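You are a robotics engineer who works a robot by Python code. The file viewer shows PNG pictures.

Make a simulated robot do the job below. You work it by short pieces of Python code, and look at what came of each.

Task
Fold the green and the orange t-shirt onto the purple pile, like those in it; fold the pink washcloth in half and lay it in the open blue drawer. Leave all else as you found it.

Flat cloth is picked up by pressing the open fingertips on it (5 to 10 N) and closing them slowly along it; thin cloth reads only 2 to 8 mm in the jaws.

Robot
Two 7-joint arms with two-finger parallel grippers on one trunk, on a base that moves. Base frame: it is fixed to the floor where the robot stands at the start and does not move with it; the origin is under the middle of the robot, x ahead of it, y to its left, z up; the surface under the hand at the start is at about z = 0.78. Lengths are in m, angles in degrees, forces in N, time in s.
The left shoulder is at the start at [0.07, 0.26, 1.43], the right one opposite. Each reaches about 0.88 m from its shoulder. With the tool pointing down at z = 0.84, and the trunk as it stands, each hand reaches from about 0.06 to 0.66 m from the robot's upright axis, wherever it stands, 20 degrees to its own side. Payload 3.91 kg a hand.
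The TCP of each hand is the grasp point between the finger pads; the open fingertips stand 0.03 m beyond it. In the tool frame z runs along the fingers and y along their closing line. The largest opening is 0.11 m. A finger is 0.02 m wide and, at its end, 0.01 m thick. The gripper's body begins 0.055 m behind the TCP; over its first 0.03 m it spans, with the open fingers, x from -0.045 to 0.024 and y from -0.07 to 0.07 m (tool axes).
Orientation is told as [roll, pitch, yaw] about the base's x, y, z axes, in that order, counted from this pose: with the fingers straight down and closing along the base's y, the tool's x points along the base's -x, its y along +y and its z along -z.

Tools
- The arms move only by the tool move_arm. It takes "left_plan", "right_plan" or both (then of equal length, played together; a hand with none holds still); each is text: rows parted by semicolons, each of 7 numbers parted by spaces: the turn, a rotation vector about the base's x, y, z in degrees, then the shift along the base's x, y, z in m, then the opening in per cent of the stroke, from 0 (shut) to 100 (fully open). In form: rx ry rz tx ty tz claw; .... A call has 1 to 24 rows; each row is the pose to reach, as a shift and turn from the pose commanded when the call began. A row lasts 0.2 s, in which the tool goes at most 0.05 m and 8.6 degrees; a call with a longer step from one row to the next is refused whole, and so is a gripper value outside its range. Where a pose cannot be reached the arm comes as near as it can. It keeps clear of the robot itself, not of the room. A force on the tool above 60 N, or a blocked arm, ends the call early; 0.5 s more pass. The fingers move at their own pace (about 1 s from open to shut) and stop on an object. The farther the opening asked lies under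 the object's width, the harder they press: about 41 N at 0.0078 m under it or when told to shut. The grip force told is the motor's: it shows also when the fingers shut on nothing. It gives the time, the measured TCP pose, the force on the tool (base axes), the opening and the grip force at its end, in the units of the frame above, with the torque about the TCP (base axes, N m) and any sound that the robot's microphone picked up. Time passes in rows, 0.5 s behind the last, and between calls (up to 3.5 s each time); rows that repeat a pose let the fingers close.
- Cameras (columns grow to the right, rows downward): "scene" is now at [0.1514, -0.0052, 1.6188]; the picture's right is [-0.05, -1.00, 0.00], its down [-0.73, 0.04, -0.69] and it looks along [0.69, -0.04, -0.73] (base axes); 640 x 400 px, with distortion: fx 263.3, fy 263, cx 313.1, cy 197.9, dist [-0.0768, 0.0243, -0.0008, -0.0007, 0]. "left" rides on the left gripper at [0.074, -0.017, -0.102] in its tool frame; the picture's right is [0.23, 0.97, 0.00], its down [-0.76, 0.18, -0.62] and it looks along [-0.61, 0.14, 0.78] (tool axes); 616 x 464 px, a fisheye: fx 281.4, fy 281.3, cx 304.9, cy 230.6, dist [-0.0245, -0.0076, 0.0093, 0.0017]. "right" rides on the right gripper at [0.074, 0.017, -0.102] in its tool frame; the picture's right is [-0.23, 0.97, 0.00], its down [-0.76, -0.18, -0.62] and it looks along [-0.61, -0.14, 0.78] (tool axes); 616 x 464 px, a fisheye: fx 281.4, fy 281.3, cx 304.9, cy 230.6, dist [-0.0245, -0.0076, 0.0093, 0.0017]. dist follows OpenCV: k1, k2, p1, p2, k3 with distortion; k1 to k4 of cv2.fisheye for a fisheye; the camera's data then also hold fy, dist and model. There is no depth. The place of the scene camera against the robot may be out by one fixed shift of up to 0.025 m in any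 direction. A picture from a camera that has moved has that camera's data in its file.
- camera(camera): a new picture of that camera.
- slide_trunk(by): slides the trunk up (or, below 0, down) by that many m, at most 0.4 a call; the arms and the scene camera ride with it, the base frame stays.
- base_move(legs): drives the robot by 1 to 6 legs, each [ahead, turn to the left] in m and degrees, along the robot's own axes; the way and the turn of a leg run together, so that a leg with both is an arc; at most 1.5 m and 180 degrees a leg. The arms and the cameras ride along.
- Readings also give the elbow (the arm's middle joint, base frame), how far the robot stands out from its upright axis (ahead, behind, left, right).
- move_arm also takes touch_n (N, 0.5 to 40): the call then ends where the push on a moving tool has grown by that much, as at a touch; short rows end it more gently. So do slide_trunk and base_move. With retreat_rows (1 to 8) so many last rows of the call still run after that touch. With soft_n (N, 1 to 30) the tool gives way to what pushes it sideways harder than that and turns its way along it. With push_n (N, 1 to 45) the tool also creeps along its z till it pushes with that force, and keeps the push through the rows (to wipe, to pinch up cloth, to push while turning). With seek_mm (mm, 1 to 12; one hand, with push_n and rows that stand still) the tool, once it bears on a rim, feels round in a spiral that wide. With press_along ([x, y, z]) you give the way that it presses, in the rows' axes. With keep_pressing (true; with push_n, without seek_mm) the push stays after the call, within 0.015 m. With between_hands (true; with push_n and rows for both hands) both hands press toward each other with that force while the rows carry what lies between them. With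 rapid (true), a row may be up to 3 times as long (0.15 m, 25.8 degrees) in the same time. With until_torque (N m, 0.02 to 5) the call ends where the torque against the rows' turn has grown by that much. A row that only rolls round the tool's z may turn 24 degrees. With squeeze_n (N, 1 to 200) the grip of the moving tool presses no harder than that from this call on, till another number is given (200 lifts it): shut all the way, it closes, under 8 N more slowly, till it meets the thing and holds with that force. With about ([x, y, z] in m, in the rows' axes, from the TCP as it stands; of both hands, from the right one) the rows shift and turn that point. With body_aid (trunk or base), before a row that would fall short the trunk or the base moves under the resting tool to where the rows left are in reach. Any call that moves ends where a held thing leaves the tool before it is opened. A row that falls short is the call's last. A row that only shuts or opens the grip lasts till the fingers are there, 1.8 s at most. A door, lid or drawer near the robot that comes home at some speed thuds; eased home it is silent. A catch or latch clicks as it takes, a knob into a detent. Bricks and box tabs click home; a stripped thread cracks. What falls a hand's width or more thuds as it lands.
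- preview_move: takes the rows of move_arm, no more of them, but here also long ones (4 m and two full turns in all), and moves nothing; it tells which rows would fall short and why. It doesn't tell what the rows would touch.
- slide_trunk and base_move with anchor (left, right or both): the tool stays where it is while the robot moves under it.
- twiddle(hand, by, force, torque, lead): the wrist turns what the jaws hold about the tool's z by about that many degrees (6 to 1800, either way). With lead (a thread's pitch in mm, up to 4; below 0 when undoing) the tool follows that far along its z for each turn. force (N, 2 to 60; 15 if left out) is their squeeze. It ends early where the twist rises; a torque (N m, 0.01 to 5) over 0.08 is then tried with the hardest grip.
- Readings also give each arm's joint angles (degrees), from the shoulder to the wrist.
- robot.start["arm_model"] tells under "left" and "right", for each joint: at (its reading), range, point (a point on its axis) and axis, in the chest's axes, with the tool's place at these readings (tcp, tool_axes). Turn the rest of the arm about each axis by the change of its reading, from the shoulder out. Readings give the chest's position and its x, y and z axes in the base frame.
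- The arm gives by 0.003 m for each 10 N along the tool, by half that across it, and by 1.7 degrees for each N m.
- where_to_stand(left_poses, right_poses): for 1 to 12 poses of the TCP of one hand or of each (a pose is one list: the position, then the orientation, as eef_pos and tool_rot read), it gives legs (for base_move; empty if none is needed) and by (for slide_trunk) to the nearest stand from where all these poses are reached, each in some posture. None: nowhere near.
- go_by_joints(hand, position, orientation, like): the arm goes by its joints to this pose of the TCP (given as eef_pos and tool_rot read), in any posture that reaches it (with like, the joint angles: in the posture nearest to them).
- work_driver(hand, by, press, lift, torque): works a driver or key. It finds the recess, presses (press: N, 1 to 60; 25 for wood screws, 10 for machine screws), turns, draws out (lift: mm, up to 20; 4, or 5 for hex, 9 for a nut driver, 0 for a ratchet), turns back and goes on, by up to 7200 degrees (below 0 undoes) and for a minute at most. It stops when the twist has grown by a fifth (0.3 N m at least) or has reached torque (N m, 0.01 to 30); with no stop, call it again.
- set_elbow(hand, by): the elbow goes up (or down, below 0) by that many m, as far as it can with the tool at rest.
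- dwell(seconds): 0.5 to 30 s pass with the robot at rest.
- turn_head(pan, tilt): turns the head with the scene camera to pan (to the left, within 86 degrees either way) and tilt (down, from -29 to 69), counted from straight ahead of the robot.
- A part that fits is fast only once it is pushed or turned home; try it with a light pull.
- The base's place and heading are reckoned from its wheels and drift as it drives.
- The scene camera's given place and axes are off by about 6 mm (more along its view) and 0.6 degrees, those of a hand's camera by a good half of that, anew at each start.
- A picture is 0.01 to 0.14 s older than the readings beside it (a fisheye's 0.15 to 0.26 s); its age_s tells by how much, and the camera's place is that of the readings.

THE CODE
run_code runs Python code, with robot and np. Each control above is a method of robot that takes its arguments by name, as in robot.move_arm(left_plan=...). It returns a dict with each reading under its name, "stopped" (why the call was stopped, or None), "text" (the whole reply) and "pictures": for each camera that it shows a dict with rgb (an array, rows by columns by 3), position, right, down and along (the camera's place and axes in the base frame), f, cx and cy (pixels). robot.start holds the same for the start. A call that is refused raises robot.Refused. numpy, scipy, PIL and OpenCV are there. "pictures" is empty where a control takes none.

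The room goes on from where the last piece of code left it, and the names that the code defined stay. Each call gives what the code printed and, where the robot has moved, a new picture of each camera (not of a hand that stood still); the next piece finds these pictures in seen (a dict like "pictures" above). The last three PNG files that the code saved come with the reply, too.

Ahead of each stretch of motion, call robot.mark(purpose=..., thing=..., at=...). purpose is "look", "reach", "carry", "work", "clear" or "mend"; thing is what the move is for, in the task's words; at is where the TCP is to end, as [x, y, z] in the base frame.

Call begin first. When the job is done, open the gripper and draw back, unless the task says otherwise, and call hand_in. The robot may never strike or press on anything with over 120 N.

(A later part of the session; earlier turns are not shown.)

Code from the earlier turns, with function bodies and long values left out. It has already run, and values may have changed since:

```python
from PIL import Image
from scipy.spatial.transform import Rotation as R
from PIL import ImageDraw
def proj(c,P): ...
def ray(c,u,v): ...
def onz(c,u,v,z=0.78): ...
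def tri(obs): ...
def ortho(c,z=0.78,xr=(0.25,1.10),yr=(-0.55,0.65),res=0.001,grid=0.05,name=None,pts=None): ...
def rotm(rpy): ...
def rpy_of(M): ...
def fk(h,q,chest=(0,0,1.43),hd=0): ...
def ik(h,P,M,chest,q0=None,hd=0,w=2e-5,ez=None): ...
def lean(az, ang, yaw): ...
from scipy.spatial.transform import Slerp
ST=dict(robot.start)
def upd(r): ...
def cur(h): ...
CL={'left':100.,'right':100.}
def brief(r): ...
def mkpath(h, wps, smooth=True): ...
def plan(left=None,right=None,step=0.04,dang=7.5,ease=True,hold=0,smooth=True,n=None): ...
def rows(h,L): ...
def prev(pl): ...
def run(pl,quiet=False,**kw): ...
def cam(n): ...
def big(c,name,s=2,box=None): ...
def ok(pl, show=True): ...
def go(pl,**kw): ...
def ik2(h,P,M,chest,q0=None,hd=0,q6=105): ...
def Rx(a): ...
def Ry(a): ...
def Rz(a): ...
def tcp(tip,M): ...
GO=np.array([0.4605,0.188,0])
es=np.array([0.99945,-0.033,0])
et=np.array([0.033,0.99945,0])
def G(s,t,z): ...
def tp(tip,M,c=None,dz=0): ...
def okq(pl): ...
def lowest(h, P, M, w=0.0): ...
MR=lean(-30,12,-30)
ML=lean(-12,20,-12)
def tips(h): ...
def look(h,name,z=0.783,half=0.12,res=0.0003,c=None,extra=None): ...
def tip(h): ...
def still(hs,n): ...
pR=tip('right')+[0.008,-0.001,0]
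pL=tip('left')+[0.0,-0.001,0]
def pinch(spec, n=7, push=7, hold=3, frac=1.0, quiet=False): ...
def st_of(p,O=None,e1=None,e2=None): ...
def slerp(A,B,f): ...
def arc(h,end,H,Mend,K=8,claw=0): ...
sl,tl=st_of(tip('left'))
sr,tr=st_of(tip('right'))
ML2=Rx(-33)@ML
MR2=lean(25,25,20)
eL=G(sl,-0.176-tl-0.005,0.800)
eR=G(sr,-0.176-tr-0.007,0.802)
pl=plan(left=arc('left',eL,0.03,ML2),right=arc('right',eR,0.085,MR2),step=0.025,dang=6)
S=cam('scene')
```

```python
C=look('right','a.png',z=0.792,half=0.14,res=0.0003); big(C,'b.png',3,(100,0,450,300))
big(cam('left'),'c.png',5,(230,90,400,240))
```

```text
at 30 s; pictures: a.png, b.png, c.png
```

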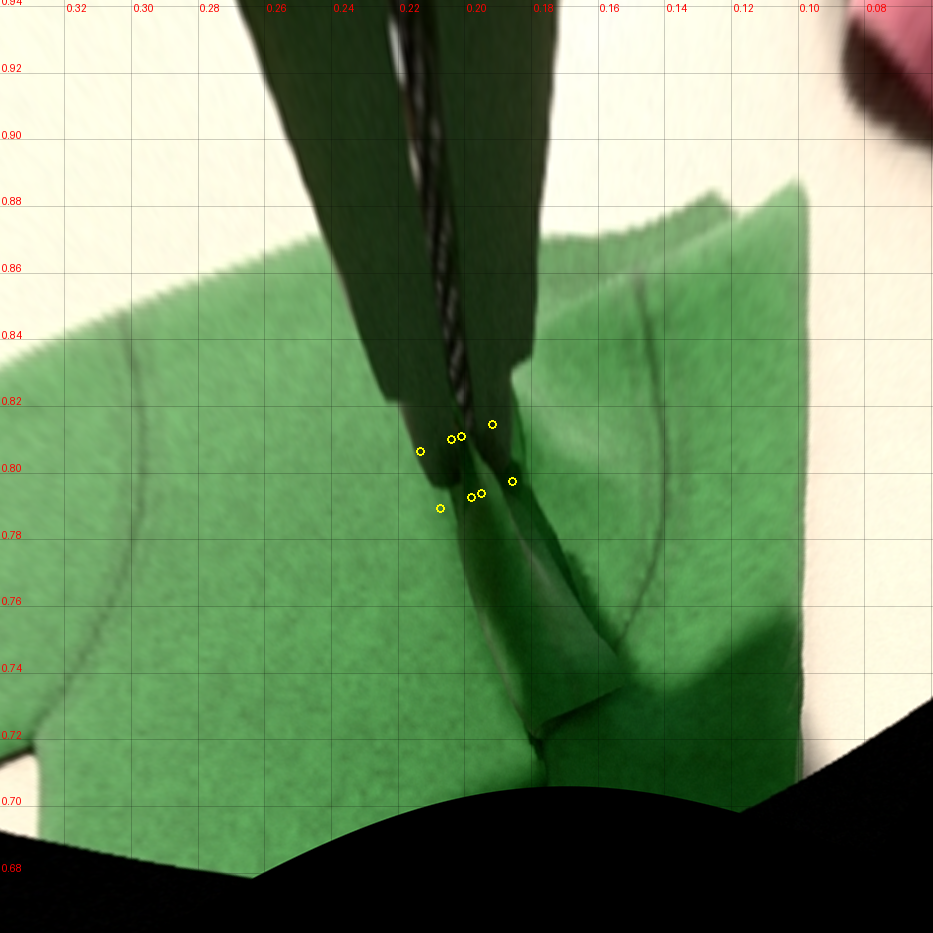

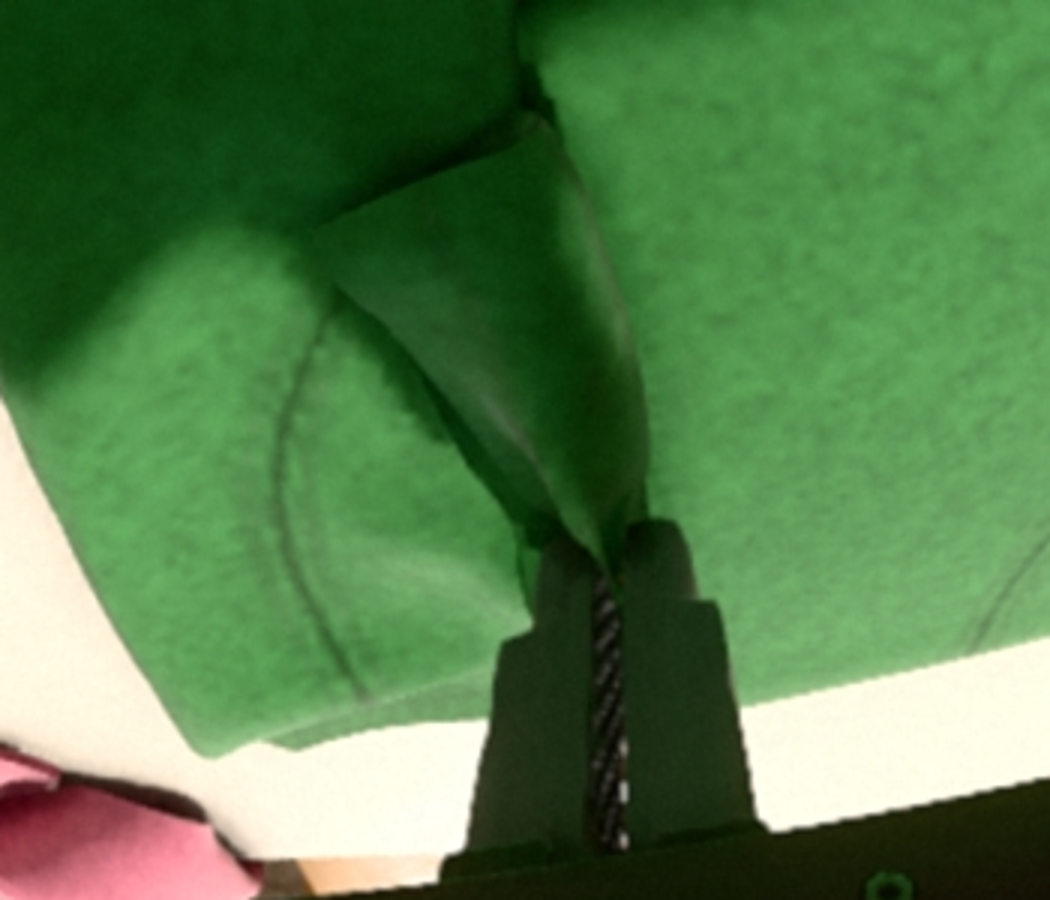

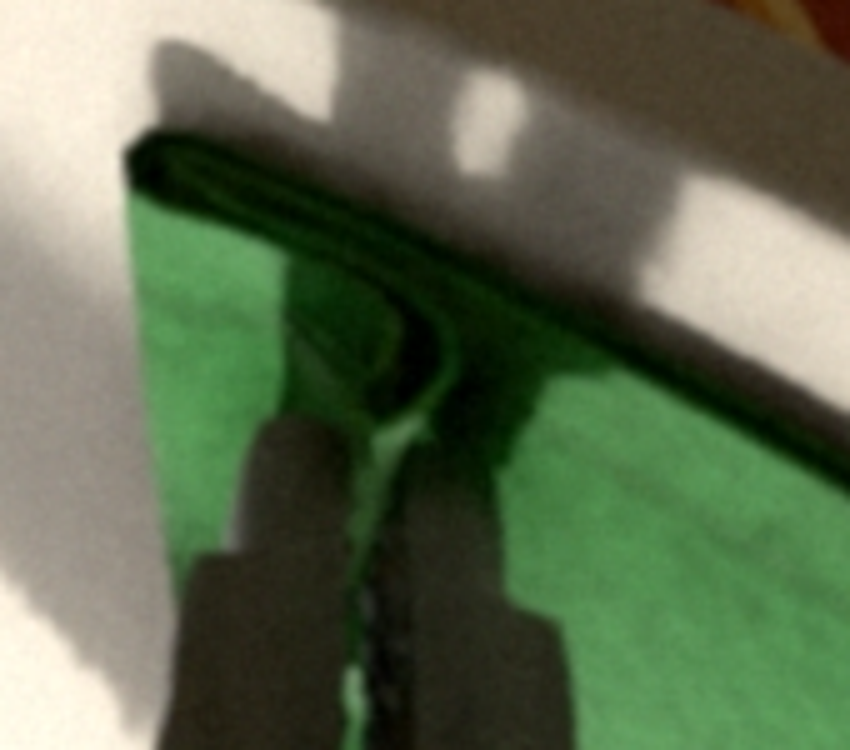

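```python
a=tip('left'); b=tip('right'); MR3=lean(32,33,20)
robot.mark(purpose="clear",thing="green t-shirt",at=tcp(b+[0,0.035,0.03],MR3).tolist())
pl=plan(left=[tp(a+[0,0.006,0.002],ML2,18),tp(a+[0,0.025,0.002],ML2,22),tp(a+[0,0.05,0.004],ML2,22),tp(a+[0,0.075,0.04],Rx(12)@ML2,30)],
        right=[tp(b+[0,0.004,0],MR2,18),tp(b+[-0.004,0.022,-0.002],lean(29,30,20),20),tp(b+[-0.01,0.045,-0.002],MR3,20),tp(b+[-0.03,0.04,0.045],MR3,34)],step=0.012,dang=5)
r=go(pl)
S=cam('scene'); ortho(S,name='a.png',xr=(0.4,1.0),yr=(-0.15,0.5),res=0.0007)
```

```text
preview(10 rows): right hand would fall short: row 1 (row 1: the arm would meet the robot's body; short by 0.003 m and 0.0 degrees; another posture of the arm reaches the last pose; with body_aid the robot looks for a place from which the rows are in reach)
Traceback (most recent call last):
  File "code23", line 6, in <module>
    r=go(pl)
  File "code8", line 11, in go
    if not ok(pl,False): raise RuntimeError('preview short')
                         ^^^^^^^^^^^^^^^^^^^^^^^^^^^^^^^^^^^
RuntimeError: preview short
at 30 s; pictures: scene
```

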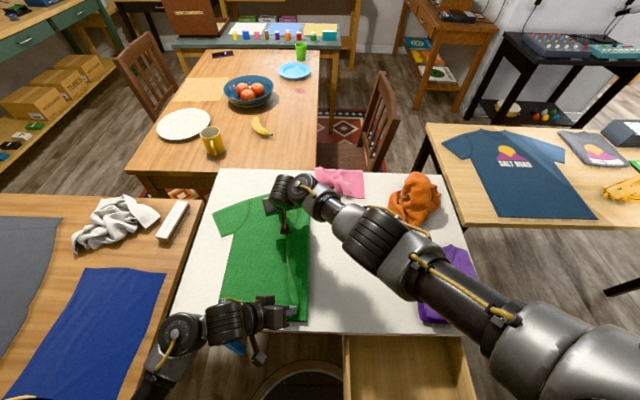

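```python
pl=plan(left=[tp(a+[0,0.006,0.002],ML2,18),tp(a+[0,0.025,0.002],ML2,22),tp(a+[0,0.05,0.004],ML2,22),tp(a+[0,0.075,0.04],Rx(12)@ML2,30)],
        right=[tp(b+[0,0.002,0],lean(27,27,20),18),tp(b+[-0.004,0.022,-0.002],lean(31,31,20),20),tp(b+[-0.01,0.045,-0.002],lean(34,34,20),20),tp(b+[-0.03,0.04,0.045],MR3,34)],step=0.012,dang=5)
r=go(pl)
S=cam('scene'); ortho(S,name='a.png',xr=(0.4,1.0),yr=(-0.15,0.5),res=0.0007)
```

```text
t 33.1 stopped: None
  left [0.4731, 0.2264, 0.8622] [-22.7, -23.0, -3.8] F [0.1, -0.1, -0.4] w 0.0333 gf 0.0 q [0.7, 26.6, -25.9, 129.1, -77.9, -57.1, 112.5] el [0.253, 0.507, 0.975]
  right [0.7581, 0.2297, 0.8689] [7.7, -32.4, 18.0] F [0.0, -0.1, -0.1] w 0.0359 gf 0.0 q [46.2, -11.5, -58.1, 52.9, -29.2, -52.9, 70.0] el [0.496, -0.069, 1.078]
  > left joints allow a turn about the tool's z of: [280.0, -60.0]
  > right joints allow a turn about the tool's z of: [40.0, -220.0]
  chest [0.1504, 0.0899, 1.3193] base [0.1483, 0.089, -0.1]
at 33 s; pictures: scene, right, left, a.png
```

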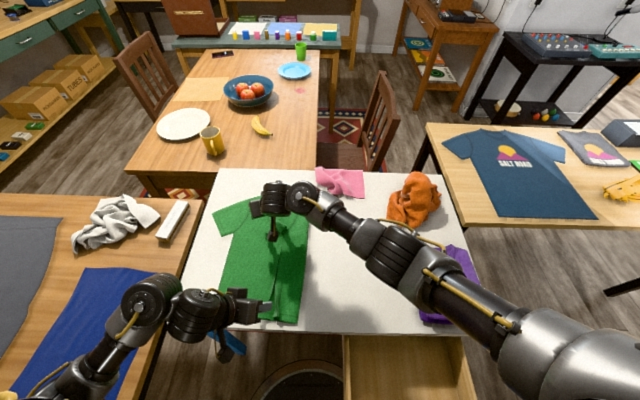

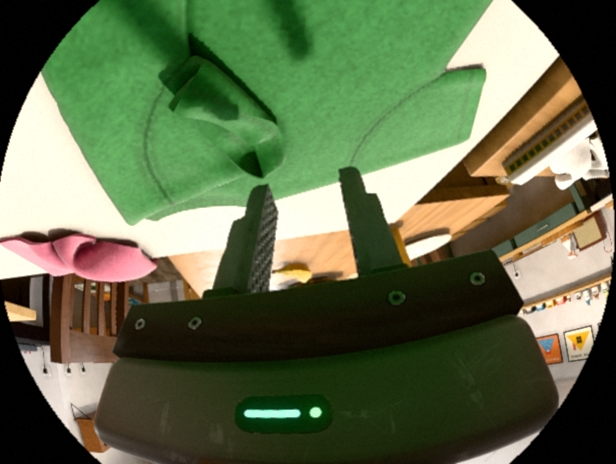

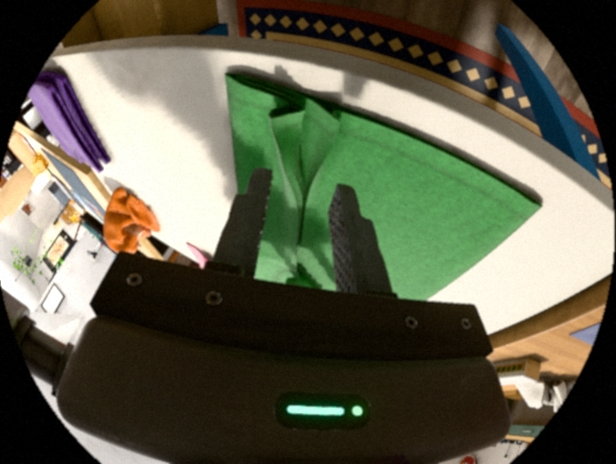

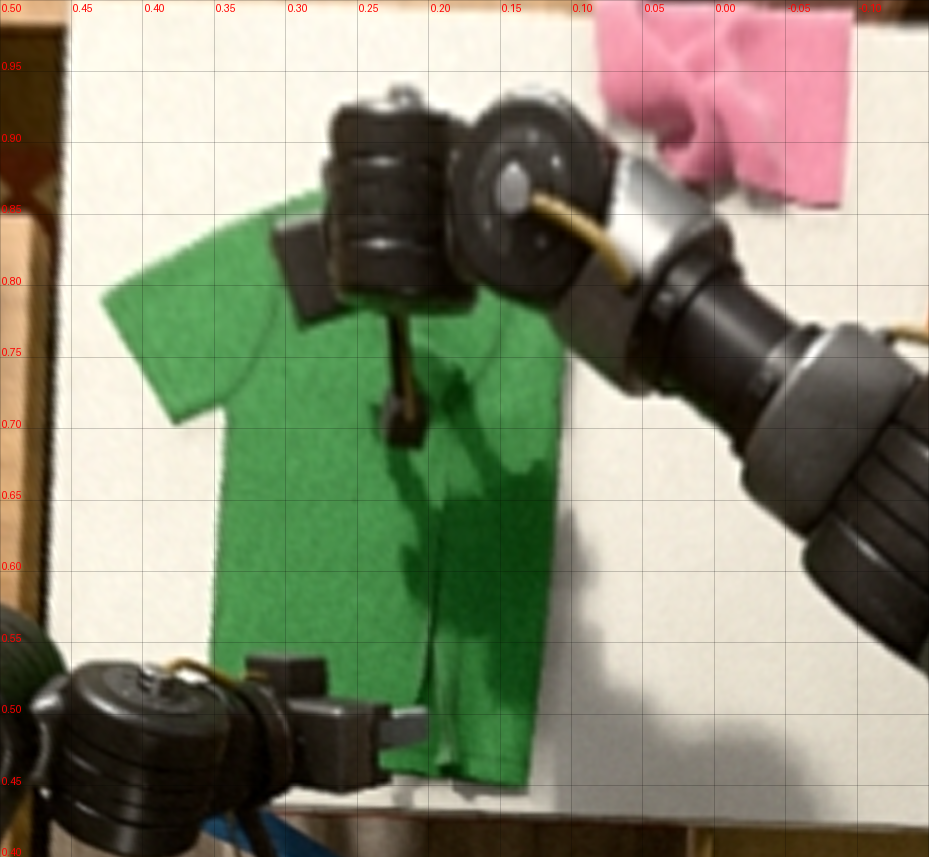

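```python
C=look('right','a.png',z=0.792,half=0.16,res=0.0004,c=[0.76,0.22])
Cl=look('left','b.png',z=0.787,half=0.16,res=0.0004,c=[0.56,0.22]); big(Cl,'c.png',5,(200,50,420,290))
```

```text
at 33 s; pictures: a.png, b.png, c.png
```

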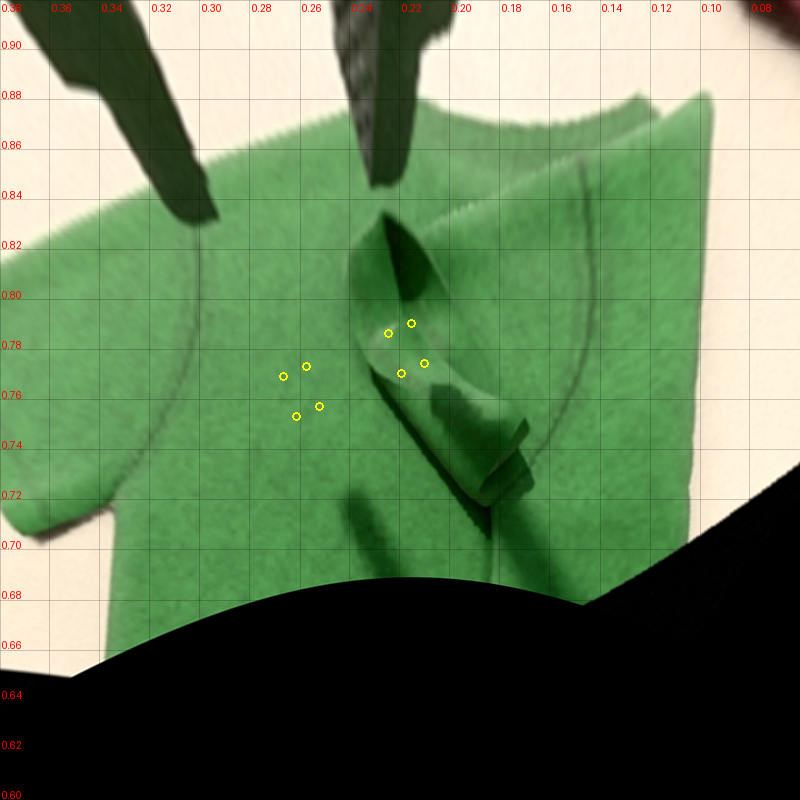

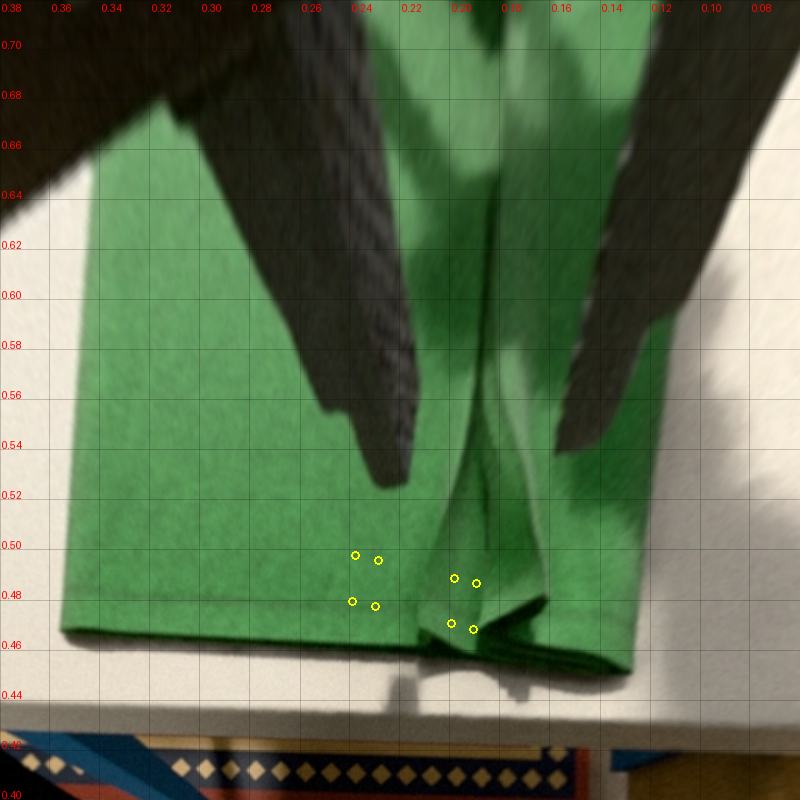

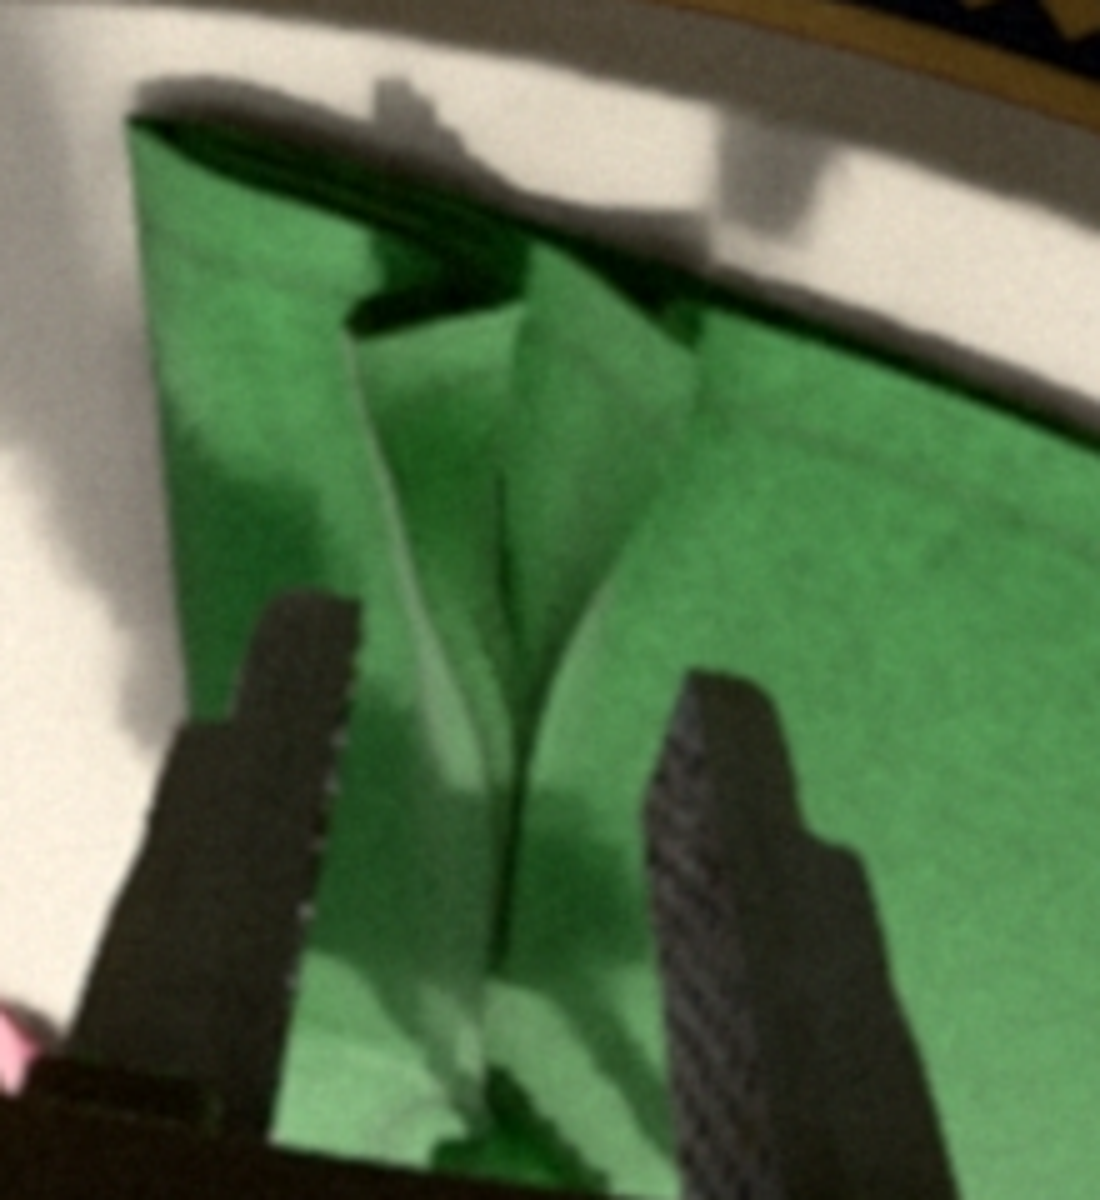

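```python
Ra=C; La=Cl
def bigg(c,name,s,box,gamma=0.7,step=20):
    a=c['rgb'][box[1]:box[3],box[0]:box[2]]/255.
    I=Image.fromarray((255*a**gamma).astype(np.uint8)).resize((int(a.shape[1]*s),int(a.shape[0]*s)),Image.BICUBIC); D=ImageDraw.Draw(I,'RGBA')
    for u in range((box[0]//step+1)*step,box[2],step): D.line([((u-box[0]+.5)*s,0),((u-box[0]+.5)*s,I.size[1])],fill=(255,255,255,45)); D.text(((u-box[0]+.5)*s+2,2),str(u),fill=(255,0,0,255))
    for v in range((box[1]//step+1)*step,box[3],step): D.line([(0,(v-box[1]+.5)*s),(I.size[0],(v-box[1]+.5)*s)],fill=(255,255,255,45)); D.text((2,(v-box[1]+.5)*s+2),str(v),fill=(255,0,0,255))
    I.save(name)
bigg(Ra,'a.png',6,(120,20,320,220)); bigg(La,'b.png',6,(215,60,385,260)); bigg(S,'c.png',7,(200,180,330,330))
print(Ra['position'],La['position'])
```

```text
[0.645 0.197 0.916] [0.367 0.256 0.926]
at 33 s; pictures: a.png, b.png, c.png
```

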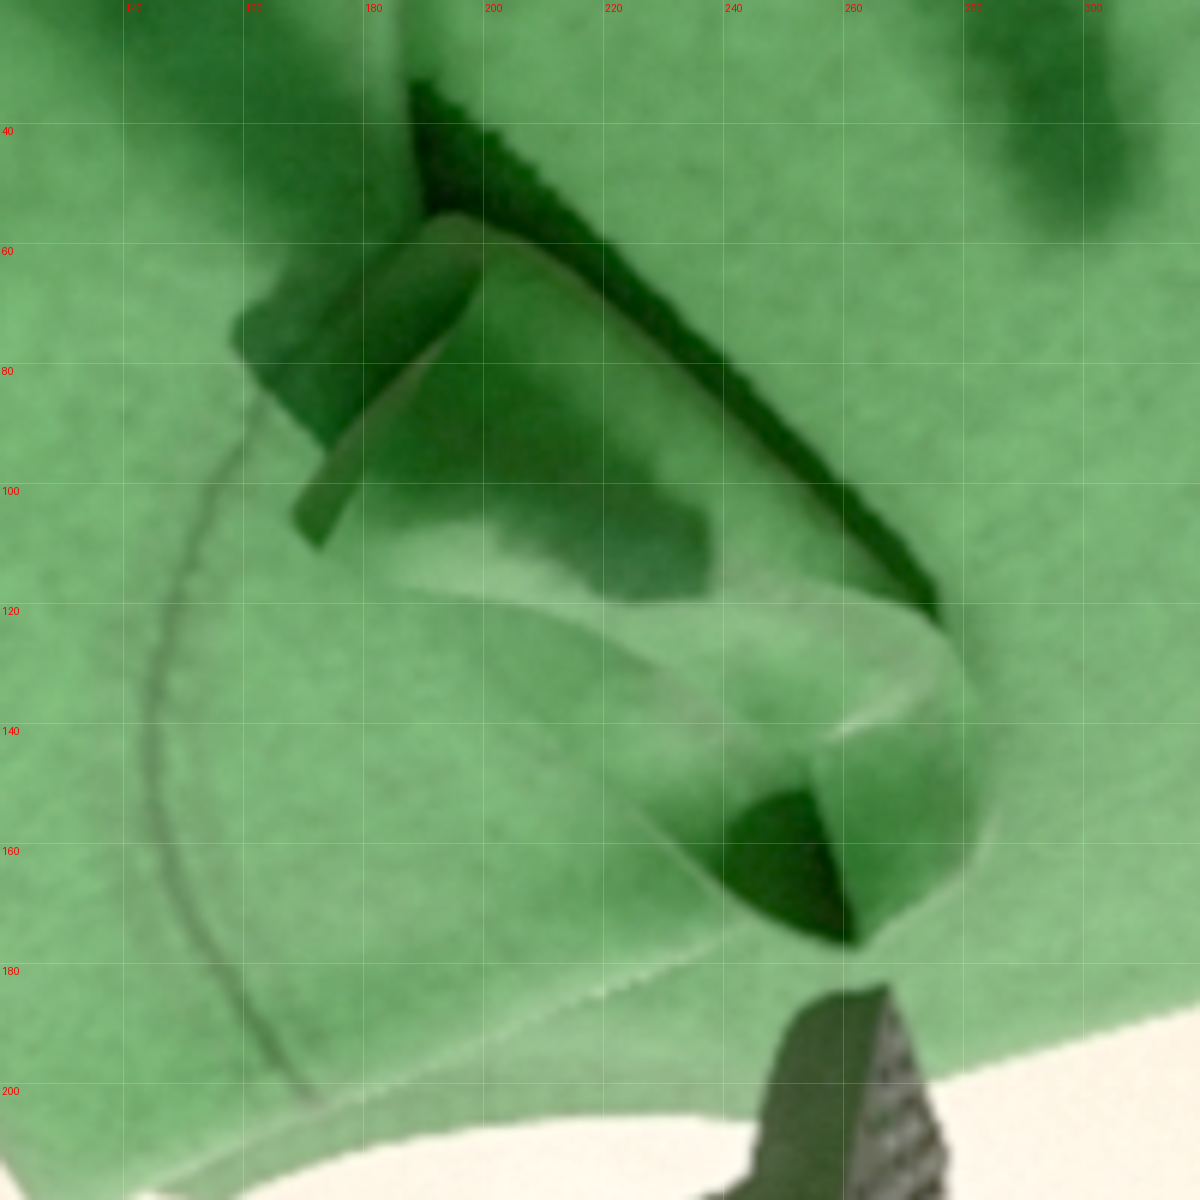

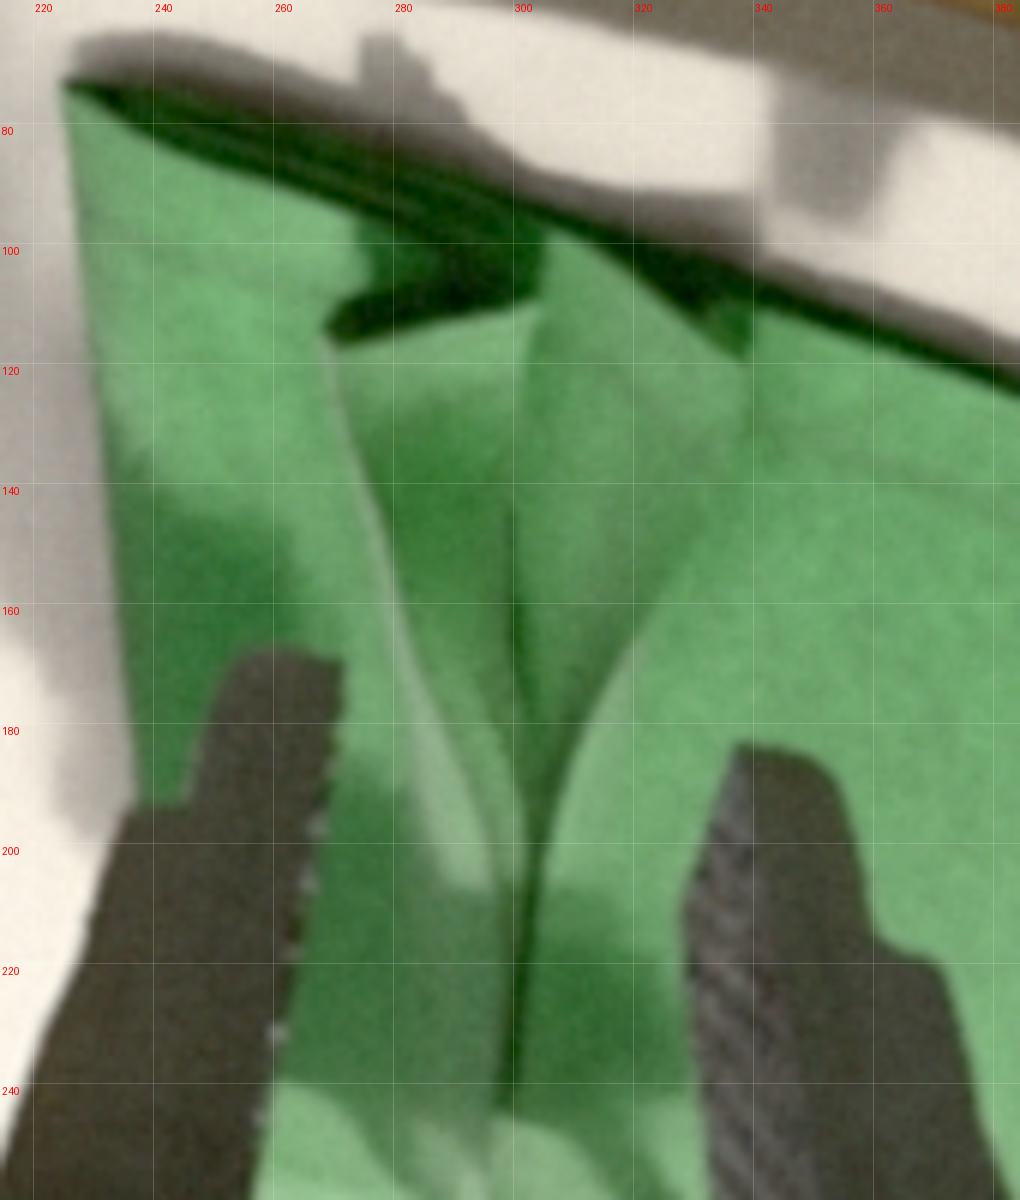

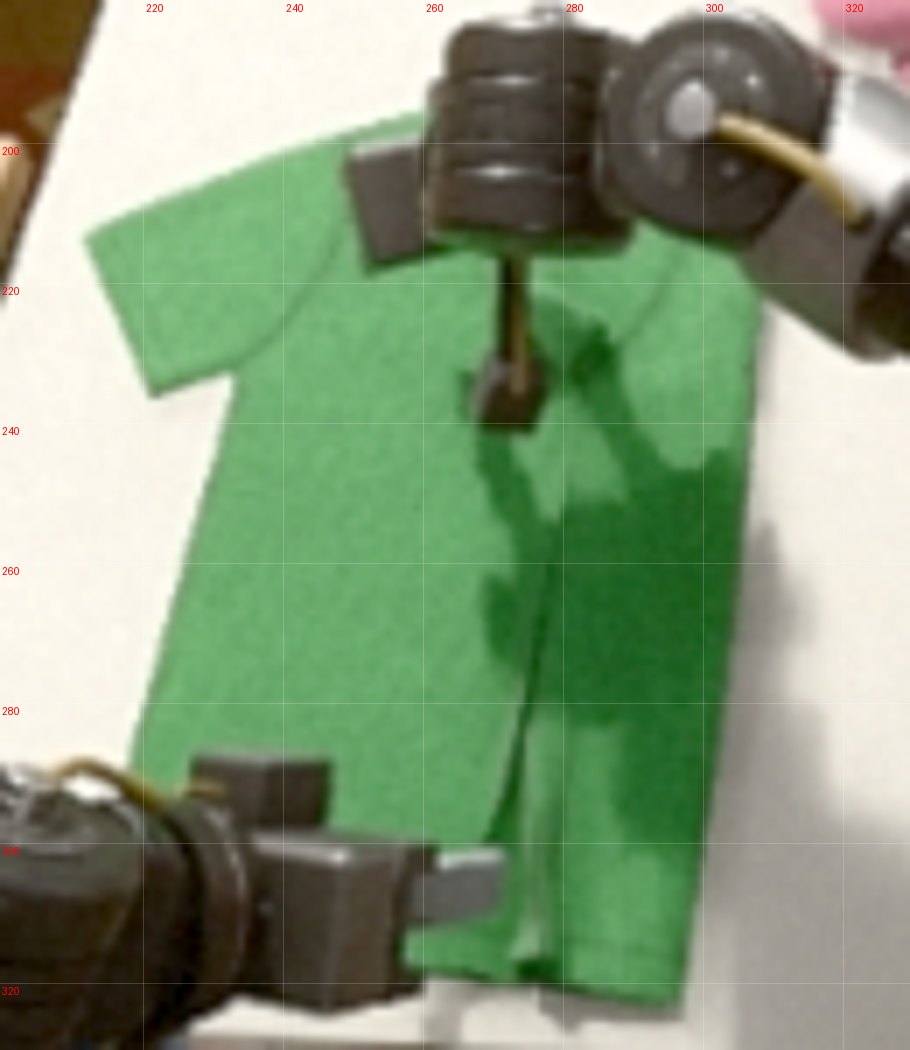

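```python
def shadow_h(c,uv,uvs,zs,Ld=(-0.64,-0.38)):
    s=onz(c,*uvs,zs); best=None
    for z in np.arange(zs,zs+0.08,0.0005):
        p=onz(c,*uv,z); e=np.linalg.norm(p[:2]+np.array(Ld)*(z-zs)-s[:2])
        if best is None or e<best[0]: best=(e,p)
    return best
print('sleeve lower corner',shadow_h(Ra,(171,108),(158,76),0.789))
print('sleeve tip',shadow_h(Ra,(262,177),(254,151),0.80))
for z in (0.80,0.81,0.82): print(z,[onz(Ra,u,v,z) for u,v in((171,108),(215,123),(245,143),(262,177),(235,90),(278,128))])
print('hem corner',tri([(La,268,115),(S,277,317)]),[onz(La,268,115,z) for z in(0.795,0.80,0.805,0.81)])
print('C',[onz(La,339,120,z) for z in(0.79,0.795,0.80)],[onz(La,305,99,z) for z in(0.79,0.795,0.80)],[onz(La,303,110,z) for z in(0.79,0.795,0.80)])
print([onz(La,224,74,z) for z in(0.783,0.786)],[onz(S,u,v,0.80) for u,v in((277,317),(273,317),(276,300),(275,283))])
```

```text
sleeve lower corner (np.float64(0.0007243379781494151), array([0.739, 0.173, 0.805]))
sleeve tip (np.float64(0.0020826142612790344), array([0.8  , 0.221, 0.814]))
0.8 [array([0.744, 0.171, 0.8  ]), array([0.76 , 0.194, 0.8  ]), array([0.781, 0.212, 0.8  ]), array([0.822, 0.225, 0.8  ]), array([0.737, 0.206, 0.8  ]), array([0.769, 0.231, 0.8  ])]
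0.81 [array([0.735, 0.174, 0.81 ]), array([0.75 , 0.194, 0.81 ]), array([0.769, 0.21 , 0.81 ]), array([0.807, 0.222, 0.81 ]), array([0.729, 0.205, 0.81 ]), array([0.758, 0.228, 0.81 ])]
0.82 [array([0.727, 0.176, 0.82 ]), array([0.74 , 0.195, 0.82 ]), array([0.757, 0.209, 0.82 ]), array([0.791, 0.22 , 0.82 ]), array([0.721, 0.204, 0.82 ]), array([0.748, 0.225, 0.82 ])]
hem corner (array([0.457, 0.179, 0.815]), [array([-0.8, -1.7]), array([-0.2, -0.4])]) [array([0.474, 0.166, 0.795]), array([0.47 , 0.169, 0.8  ]), array([0.466, 0.173, 0.805]), array([0.462, 0.176, 0.81 ])]
C [array([0.467, 0.214, 0.79 ]), array([0.463, 0.215, 0.795]), array([0.46 , 0.217, 0.8  ])] [array([0.458, 0.191, 0.79 ]), array([0.455, 0.193, 0.795]), array([0.451, 0.196, 0.8  ])] [array([0.467, 0.19 , 0.79 ]), array([0.463, 0.192, 0.795]), array([0.46 , 0.194, 0.8  ])]
[array([0.454, 0.123, 0.783]), array([0.452, 0.126, 0.786])] [array([0.459, 0.181, 0.8  ]), array([0.459, 0.191, 0.8  ]), array([0.502, 0.187, 0.8  ]), array([0.548, 0.193, 0.8  ])]
at 33 s; pictures: none, as the robot has not moved
```

```python
def rollax(az,a): return R.from_rotvec(np.radians(a)*np.array([np.cos(np.radians(az)),np.sin(np.radians(az)),0])).as_matrix()
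ML=rollax(0,6)@lean(0,25,0); MR=rollax(38,6)@lean(38,32,38)
print(ML[:,1],MR[:,1])
pL=np.array([0.487,0.152,0.800]); pR=np.array([0.770,0.182,0.802])
pl=plan(left=[tp(pL+[0,0.004,0.035],ML,0),tp(pL,ML,0)],right=[tp(pR+[0,0.003,0.035],MR,0),tp(pR,MR,0)],step=0.02,dang=7)
ok(pl)
ok(plan(left=[tp(pL+[0,0.004,0.035],ML,0),tp(pL,ML,0),tp(pL+0.04*ML[:,1]-[0,0,0.01],ML,0)],right=[tp(pR+[0,0.003,0.035],MR,0),tp(pR,MR,0),tp(pR+0.04*MR[:,1]-[0,0,0.01],MR,0)],step=0.02,dang=7))
```

```text
[0.    0.995 0.105] [-0.612  0.784  0.105]
preview(8 rows): left hand would fall short: row 3, 4, 5, 6, 7, 8 (row 3: joint 5, 7 at its end (1 is at the shoulder); short by 0.016 m and 6.0 degrees; another posture of the arm reaches the last pose; with body_aid the robot looks for a place from which the rows are in reach)
preview(10 rows): left hand would fall short: row 3, 4, 5, 6, 7, 8, 9, 10 (row 3: joint 5, 7 at its end (1 is at the shoulder); short by 0.018 m and 6.0 degrees; another posture of the arm reaches the last pose; with body_aid the robot looks for a place from which the rows are in reach)
at 33 s; pictures: scene
```

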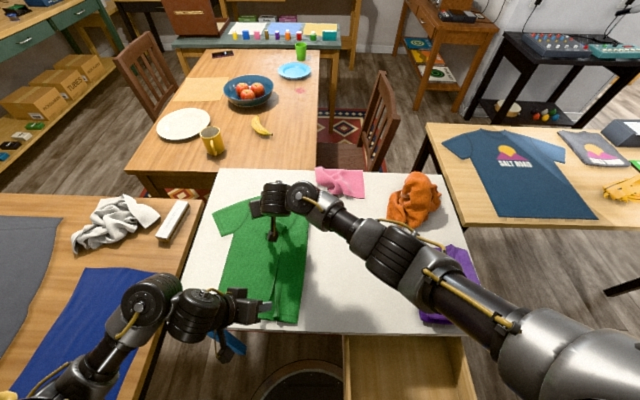

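```python
ch=np.array(ST['chest position'])
for M in (ML,rollax(0,6)@lean(0,32,0),rollax(-15,6)@lean(-15,28,-15)):
    print(ik2('left',tcp(pL,M),M,ch,q0=[15,5,-70,110,-5,-100,65])[:3])
    for mid in ([tp(pL+[0,0.02,0.03],Rx(-15)@lean(-12,22,-12),0)],[tp(pL+[0.0,0.0,0.035],cur('left')[1],0)],[tp(pL+[0.0,0.0,0.035],Rx(-12)@lean(0,32,0),0)]):
        print(okq(plan(left=mid+[tp(pL,M,0)],step=0.02,dang=5)))
```

```text
(array([  21.59 ,   18.238,  -80.684,  115.011,   -6.835, -101.915,   85.383]), np.float64(3.170429798490823e-06), np.float64(0.0027243591076332612))
left rows 5-9/9 joint 5, 7 at its end (1 is at the shoulder
left rows 7-11/11 joint 5, 7 at its end (1 is at the shoulder
OK
(array([  30.867,   18.352,  -94.824,  114.932,  -11.369, -102.051,  102.737]), np.float64(6.258180307502329e-06), np.float64(0.005346938630055373))
left rows 5-9/9 joint 5, 7 at its end (1 is at the shoulder
left rows 7-11/11 joint 5, 7 at its end (1 is at the shoulder
OK
(array([ 26.96 ,  22.939, -87.87 , 118.053, -11.608, -93.295,  83.568]), np.float64(5.9299959428885256e-06), np.float64(0.00493858352241618))
left rows 5-8/8 joint 5, 7 at its end (1 is at the shoulder
left rows 8-10/10 joint 5, 7 at its end (1 is at the shoulder
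OK
at 33 s; pictures: scene
```

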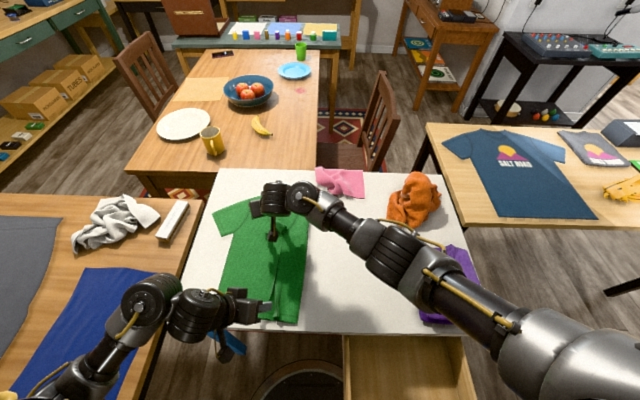

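```python
robot.mark(purpose="mend",thing="green t-shirt, smooth the turned-back sleeve end and hem corner",at=tcp(pR,MR).tolist())
pl=plan(left=[tp(pL+[0.0,0.0,0.035],Rx(-12)@lean(0,32,0),0),tp(pL+[0,0,0.004],ML,0)],right=[tp(pR+[0,0.003,0.035],MR,0),tp(pR+[0,0,0.004],MR,0)],step=0.02,dang=5)
r=go(pl)
bigg(cam('right'),'a.png',4,(160,40,460,280)); bigg(cam('left'),'b.png',4,(160,40,460,280))
```

```text
t 36.2 stopped: None
  left [0.4741, 0.149, 0.8309] [6.6, -24.5, -2.7] F [0.0, 0.3, -0.3] w 0.0 gf 32.3 q [15.1, 16.1, -68.9, 115.3, -23.7, -103.1, 90.7] el [0.328, 0.427, 0.964]
  right [0.7594, 0.1705, 0.8307] [7.2, -31.7, 34.0] F [-0.2, -0.1, -0.1] w 0.0 gf 32.4 q [45.5, -3.5, -56.6, 52.7, -38.5, -39.5, 59.1] el [0.501, -0.122, 1.068]
  > left joints allow a turn about the tool's z of: [80.0, -90.0]
  > right joints allow a turn about the tool's z of: [80.0, -310.0]
  chest [0.1507, 0.0898, 1.3196] base [0.1484, 0.089, -0.1]
at 36 s; pictures: scene, right, left, a.png, b.png
```

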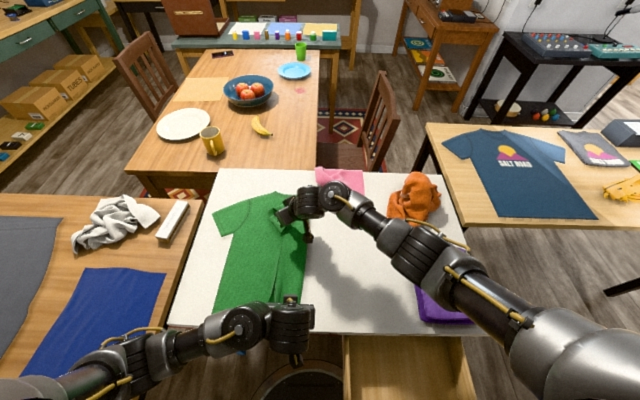

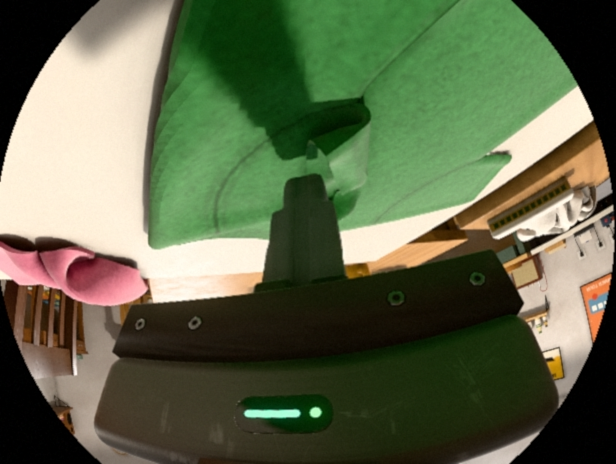

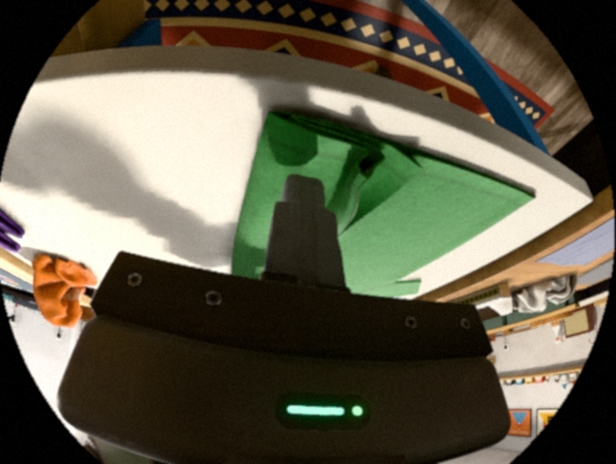

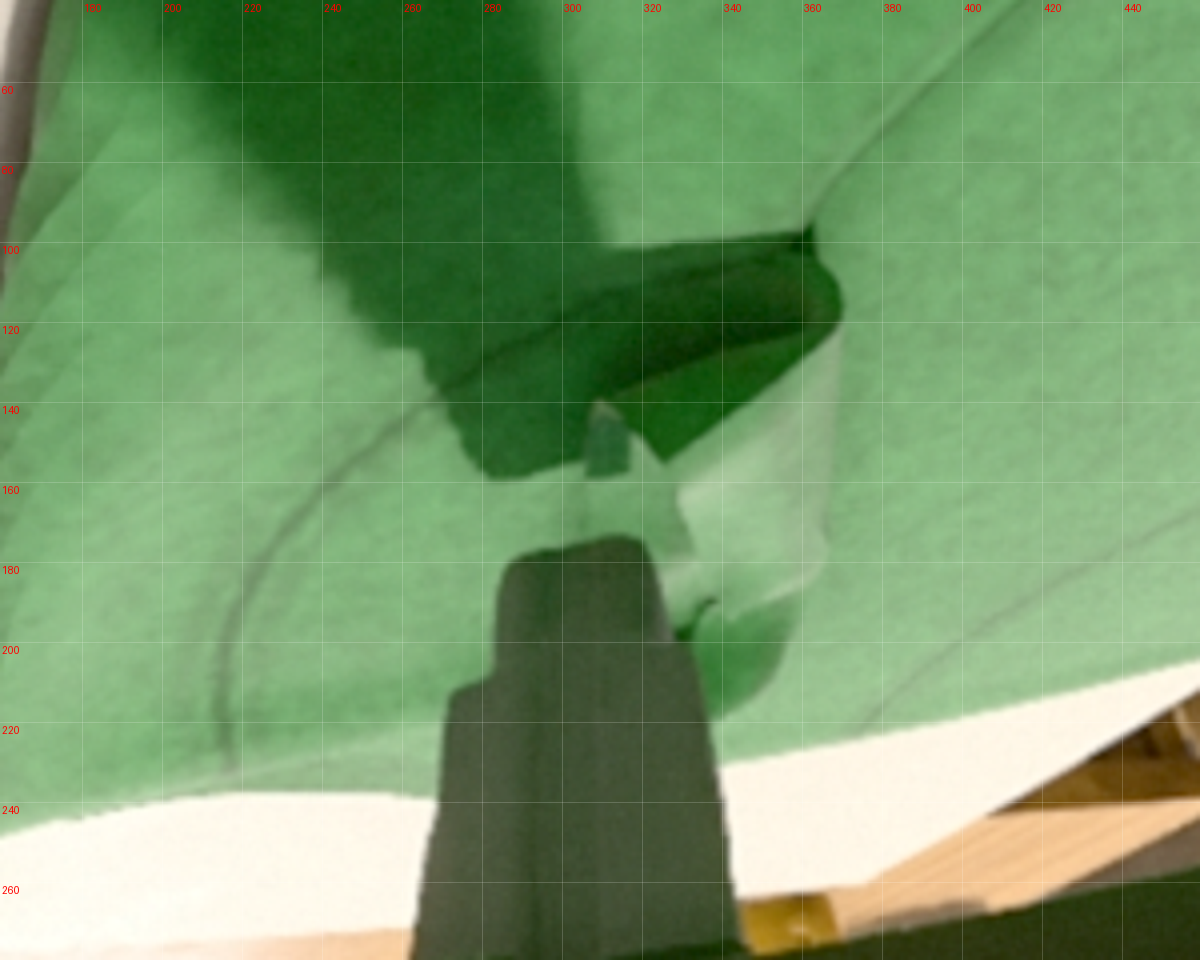

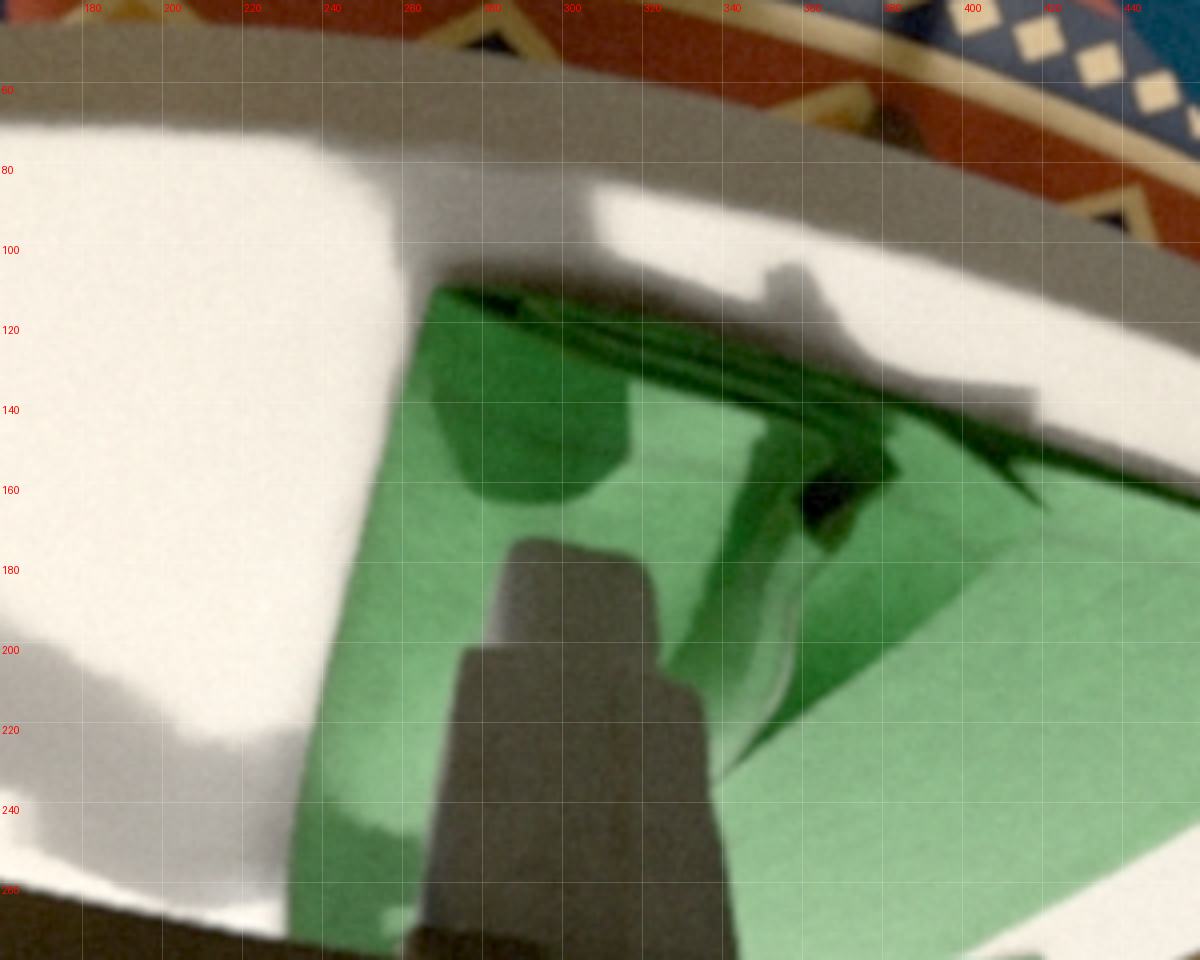

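```python
a=tip('left'); b=tip('right')
b2=b-0.013*MR[:,1]+np.array([-0.006,-0.005,0])
pl=plan(left=[tp(a+[0,0.002,-0.004],ML,0),tp([a[0],a[1]+0.002,0.795],ML,0)],right=[tp([b2[0],b2[1],0.805],MR,0),tp([b2[0],b2[1],0.796],MR,0)],step=0.01)
r=go(pl,quiet=True)
r=run(still(('left','right'),3),push_n=4,press_along=[0,0,-1],quiet=True); print(tip('left'),tip('right'),r['left_ft_force'],r['right_ft_force'])
def spread(spec,n=10,push=4):
    pl={}
    for h,(s,w) in spec.items():
        p,M=cur(h); w0=ST[h+'_grip_width']
        pl[h]=[(p+s*M[:,1]*(w-w0)/2*(i+1)/n,M,(w0+(w-w0)*(i+1)/n)/0.0011) for i in range(n)]
    return go(pl,push_n=push,press_along=[0,0,-1])
r=spread({'left':(1,0.08),'right':(1,0.082)})
bigg(cam('right'),'a.png',4,(160,40,460,280)); bigg(cam('left'),'b.png',4,(160,40,460,280))
```

```text
[0.487 0.154 0.791] [0.772 0.167 0.792] [0.3, 0.4, 0.0] [-0.3, -0.3, 0.1]
t 40.8 stopped: None
  left [0.4743, 0.1908, 0.8224] [6.7, -25.0, -2.8] F [-0.1, 0.4, -0.3] w 0.0796 gf 0.0 q [14.7, 22.8, -68.6, 118.2, -23.8, -99.2, 91.6] el [0.323, 0.47, 0.974]
  right [0.7361, 0.1882, 0.8213] [6.8, -31.6, 34.5] F [-0.4, -0.3, -0.1] w 0.0822 gf 0.0 q [43.0, -4.4, -58.1, 55.3, -36.2, -42.1, 59.0] el [0.489, -0.115, 1.0569]
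  > left joints allow a turn about the tool's z of: [100.0, -90.0]
  > right joints allow a turn about the tool's z of: [70.0, -310.0]
  chest [0.1505, 0.09, 1.3196] base [0.1483, 0.089, -0.1]
at 41 s; pictures: scene, right, left, a.png, b.png
```

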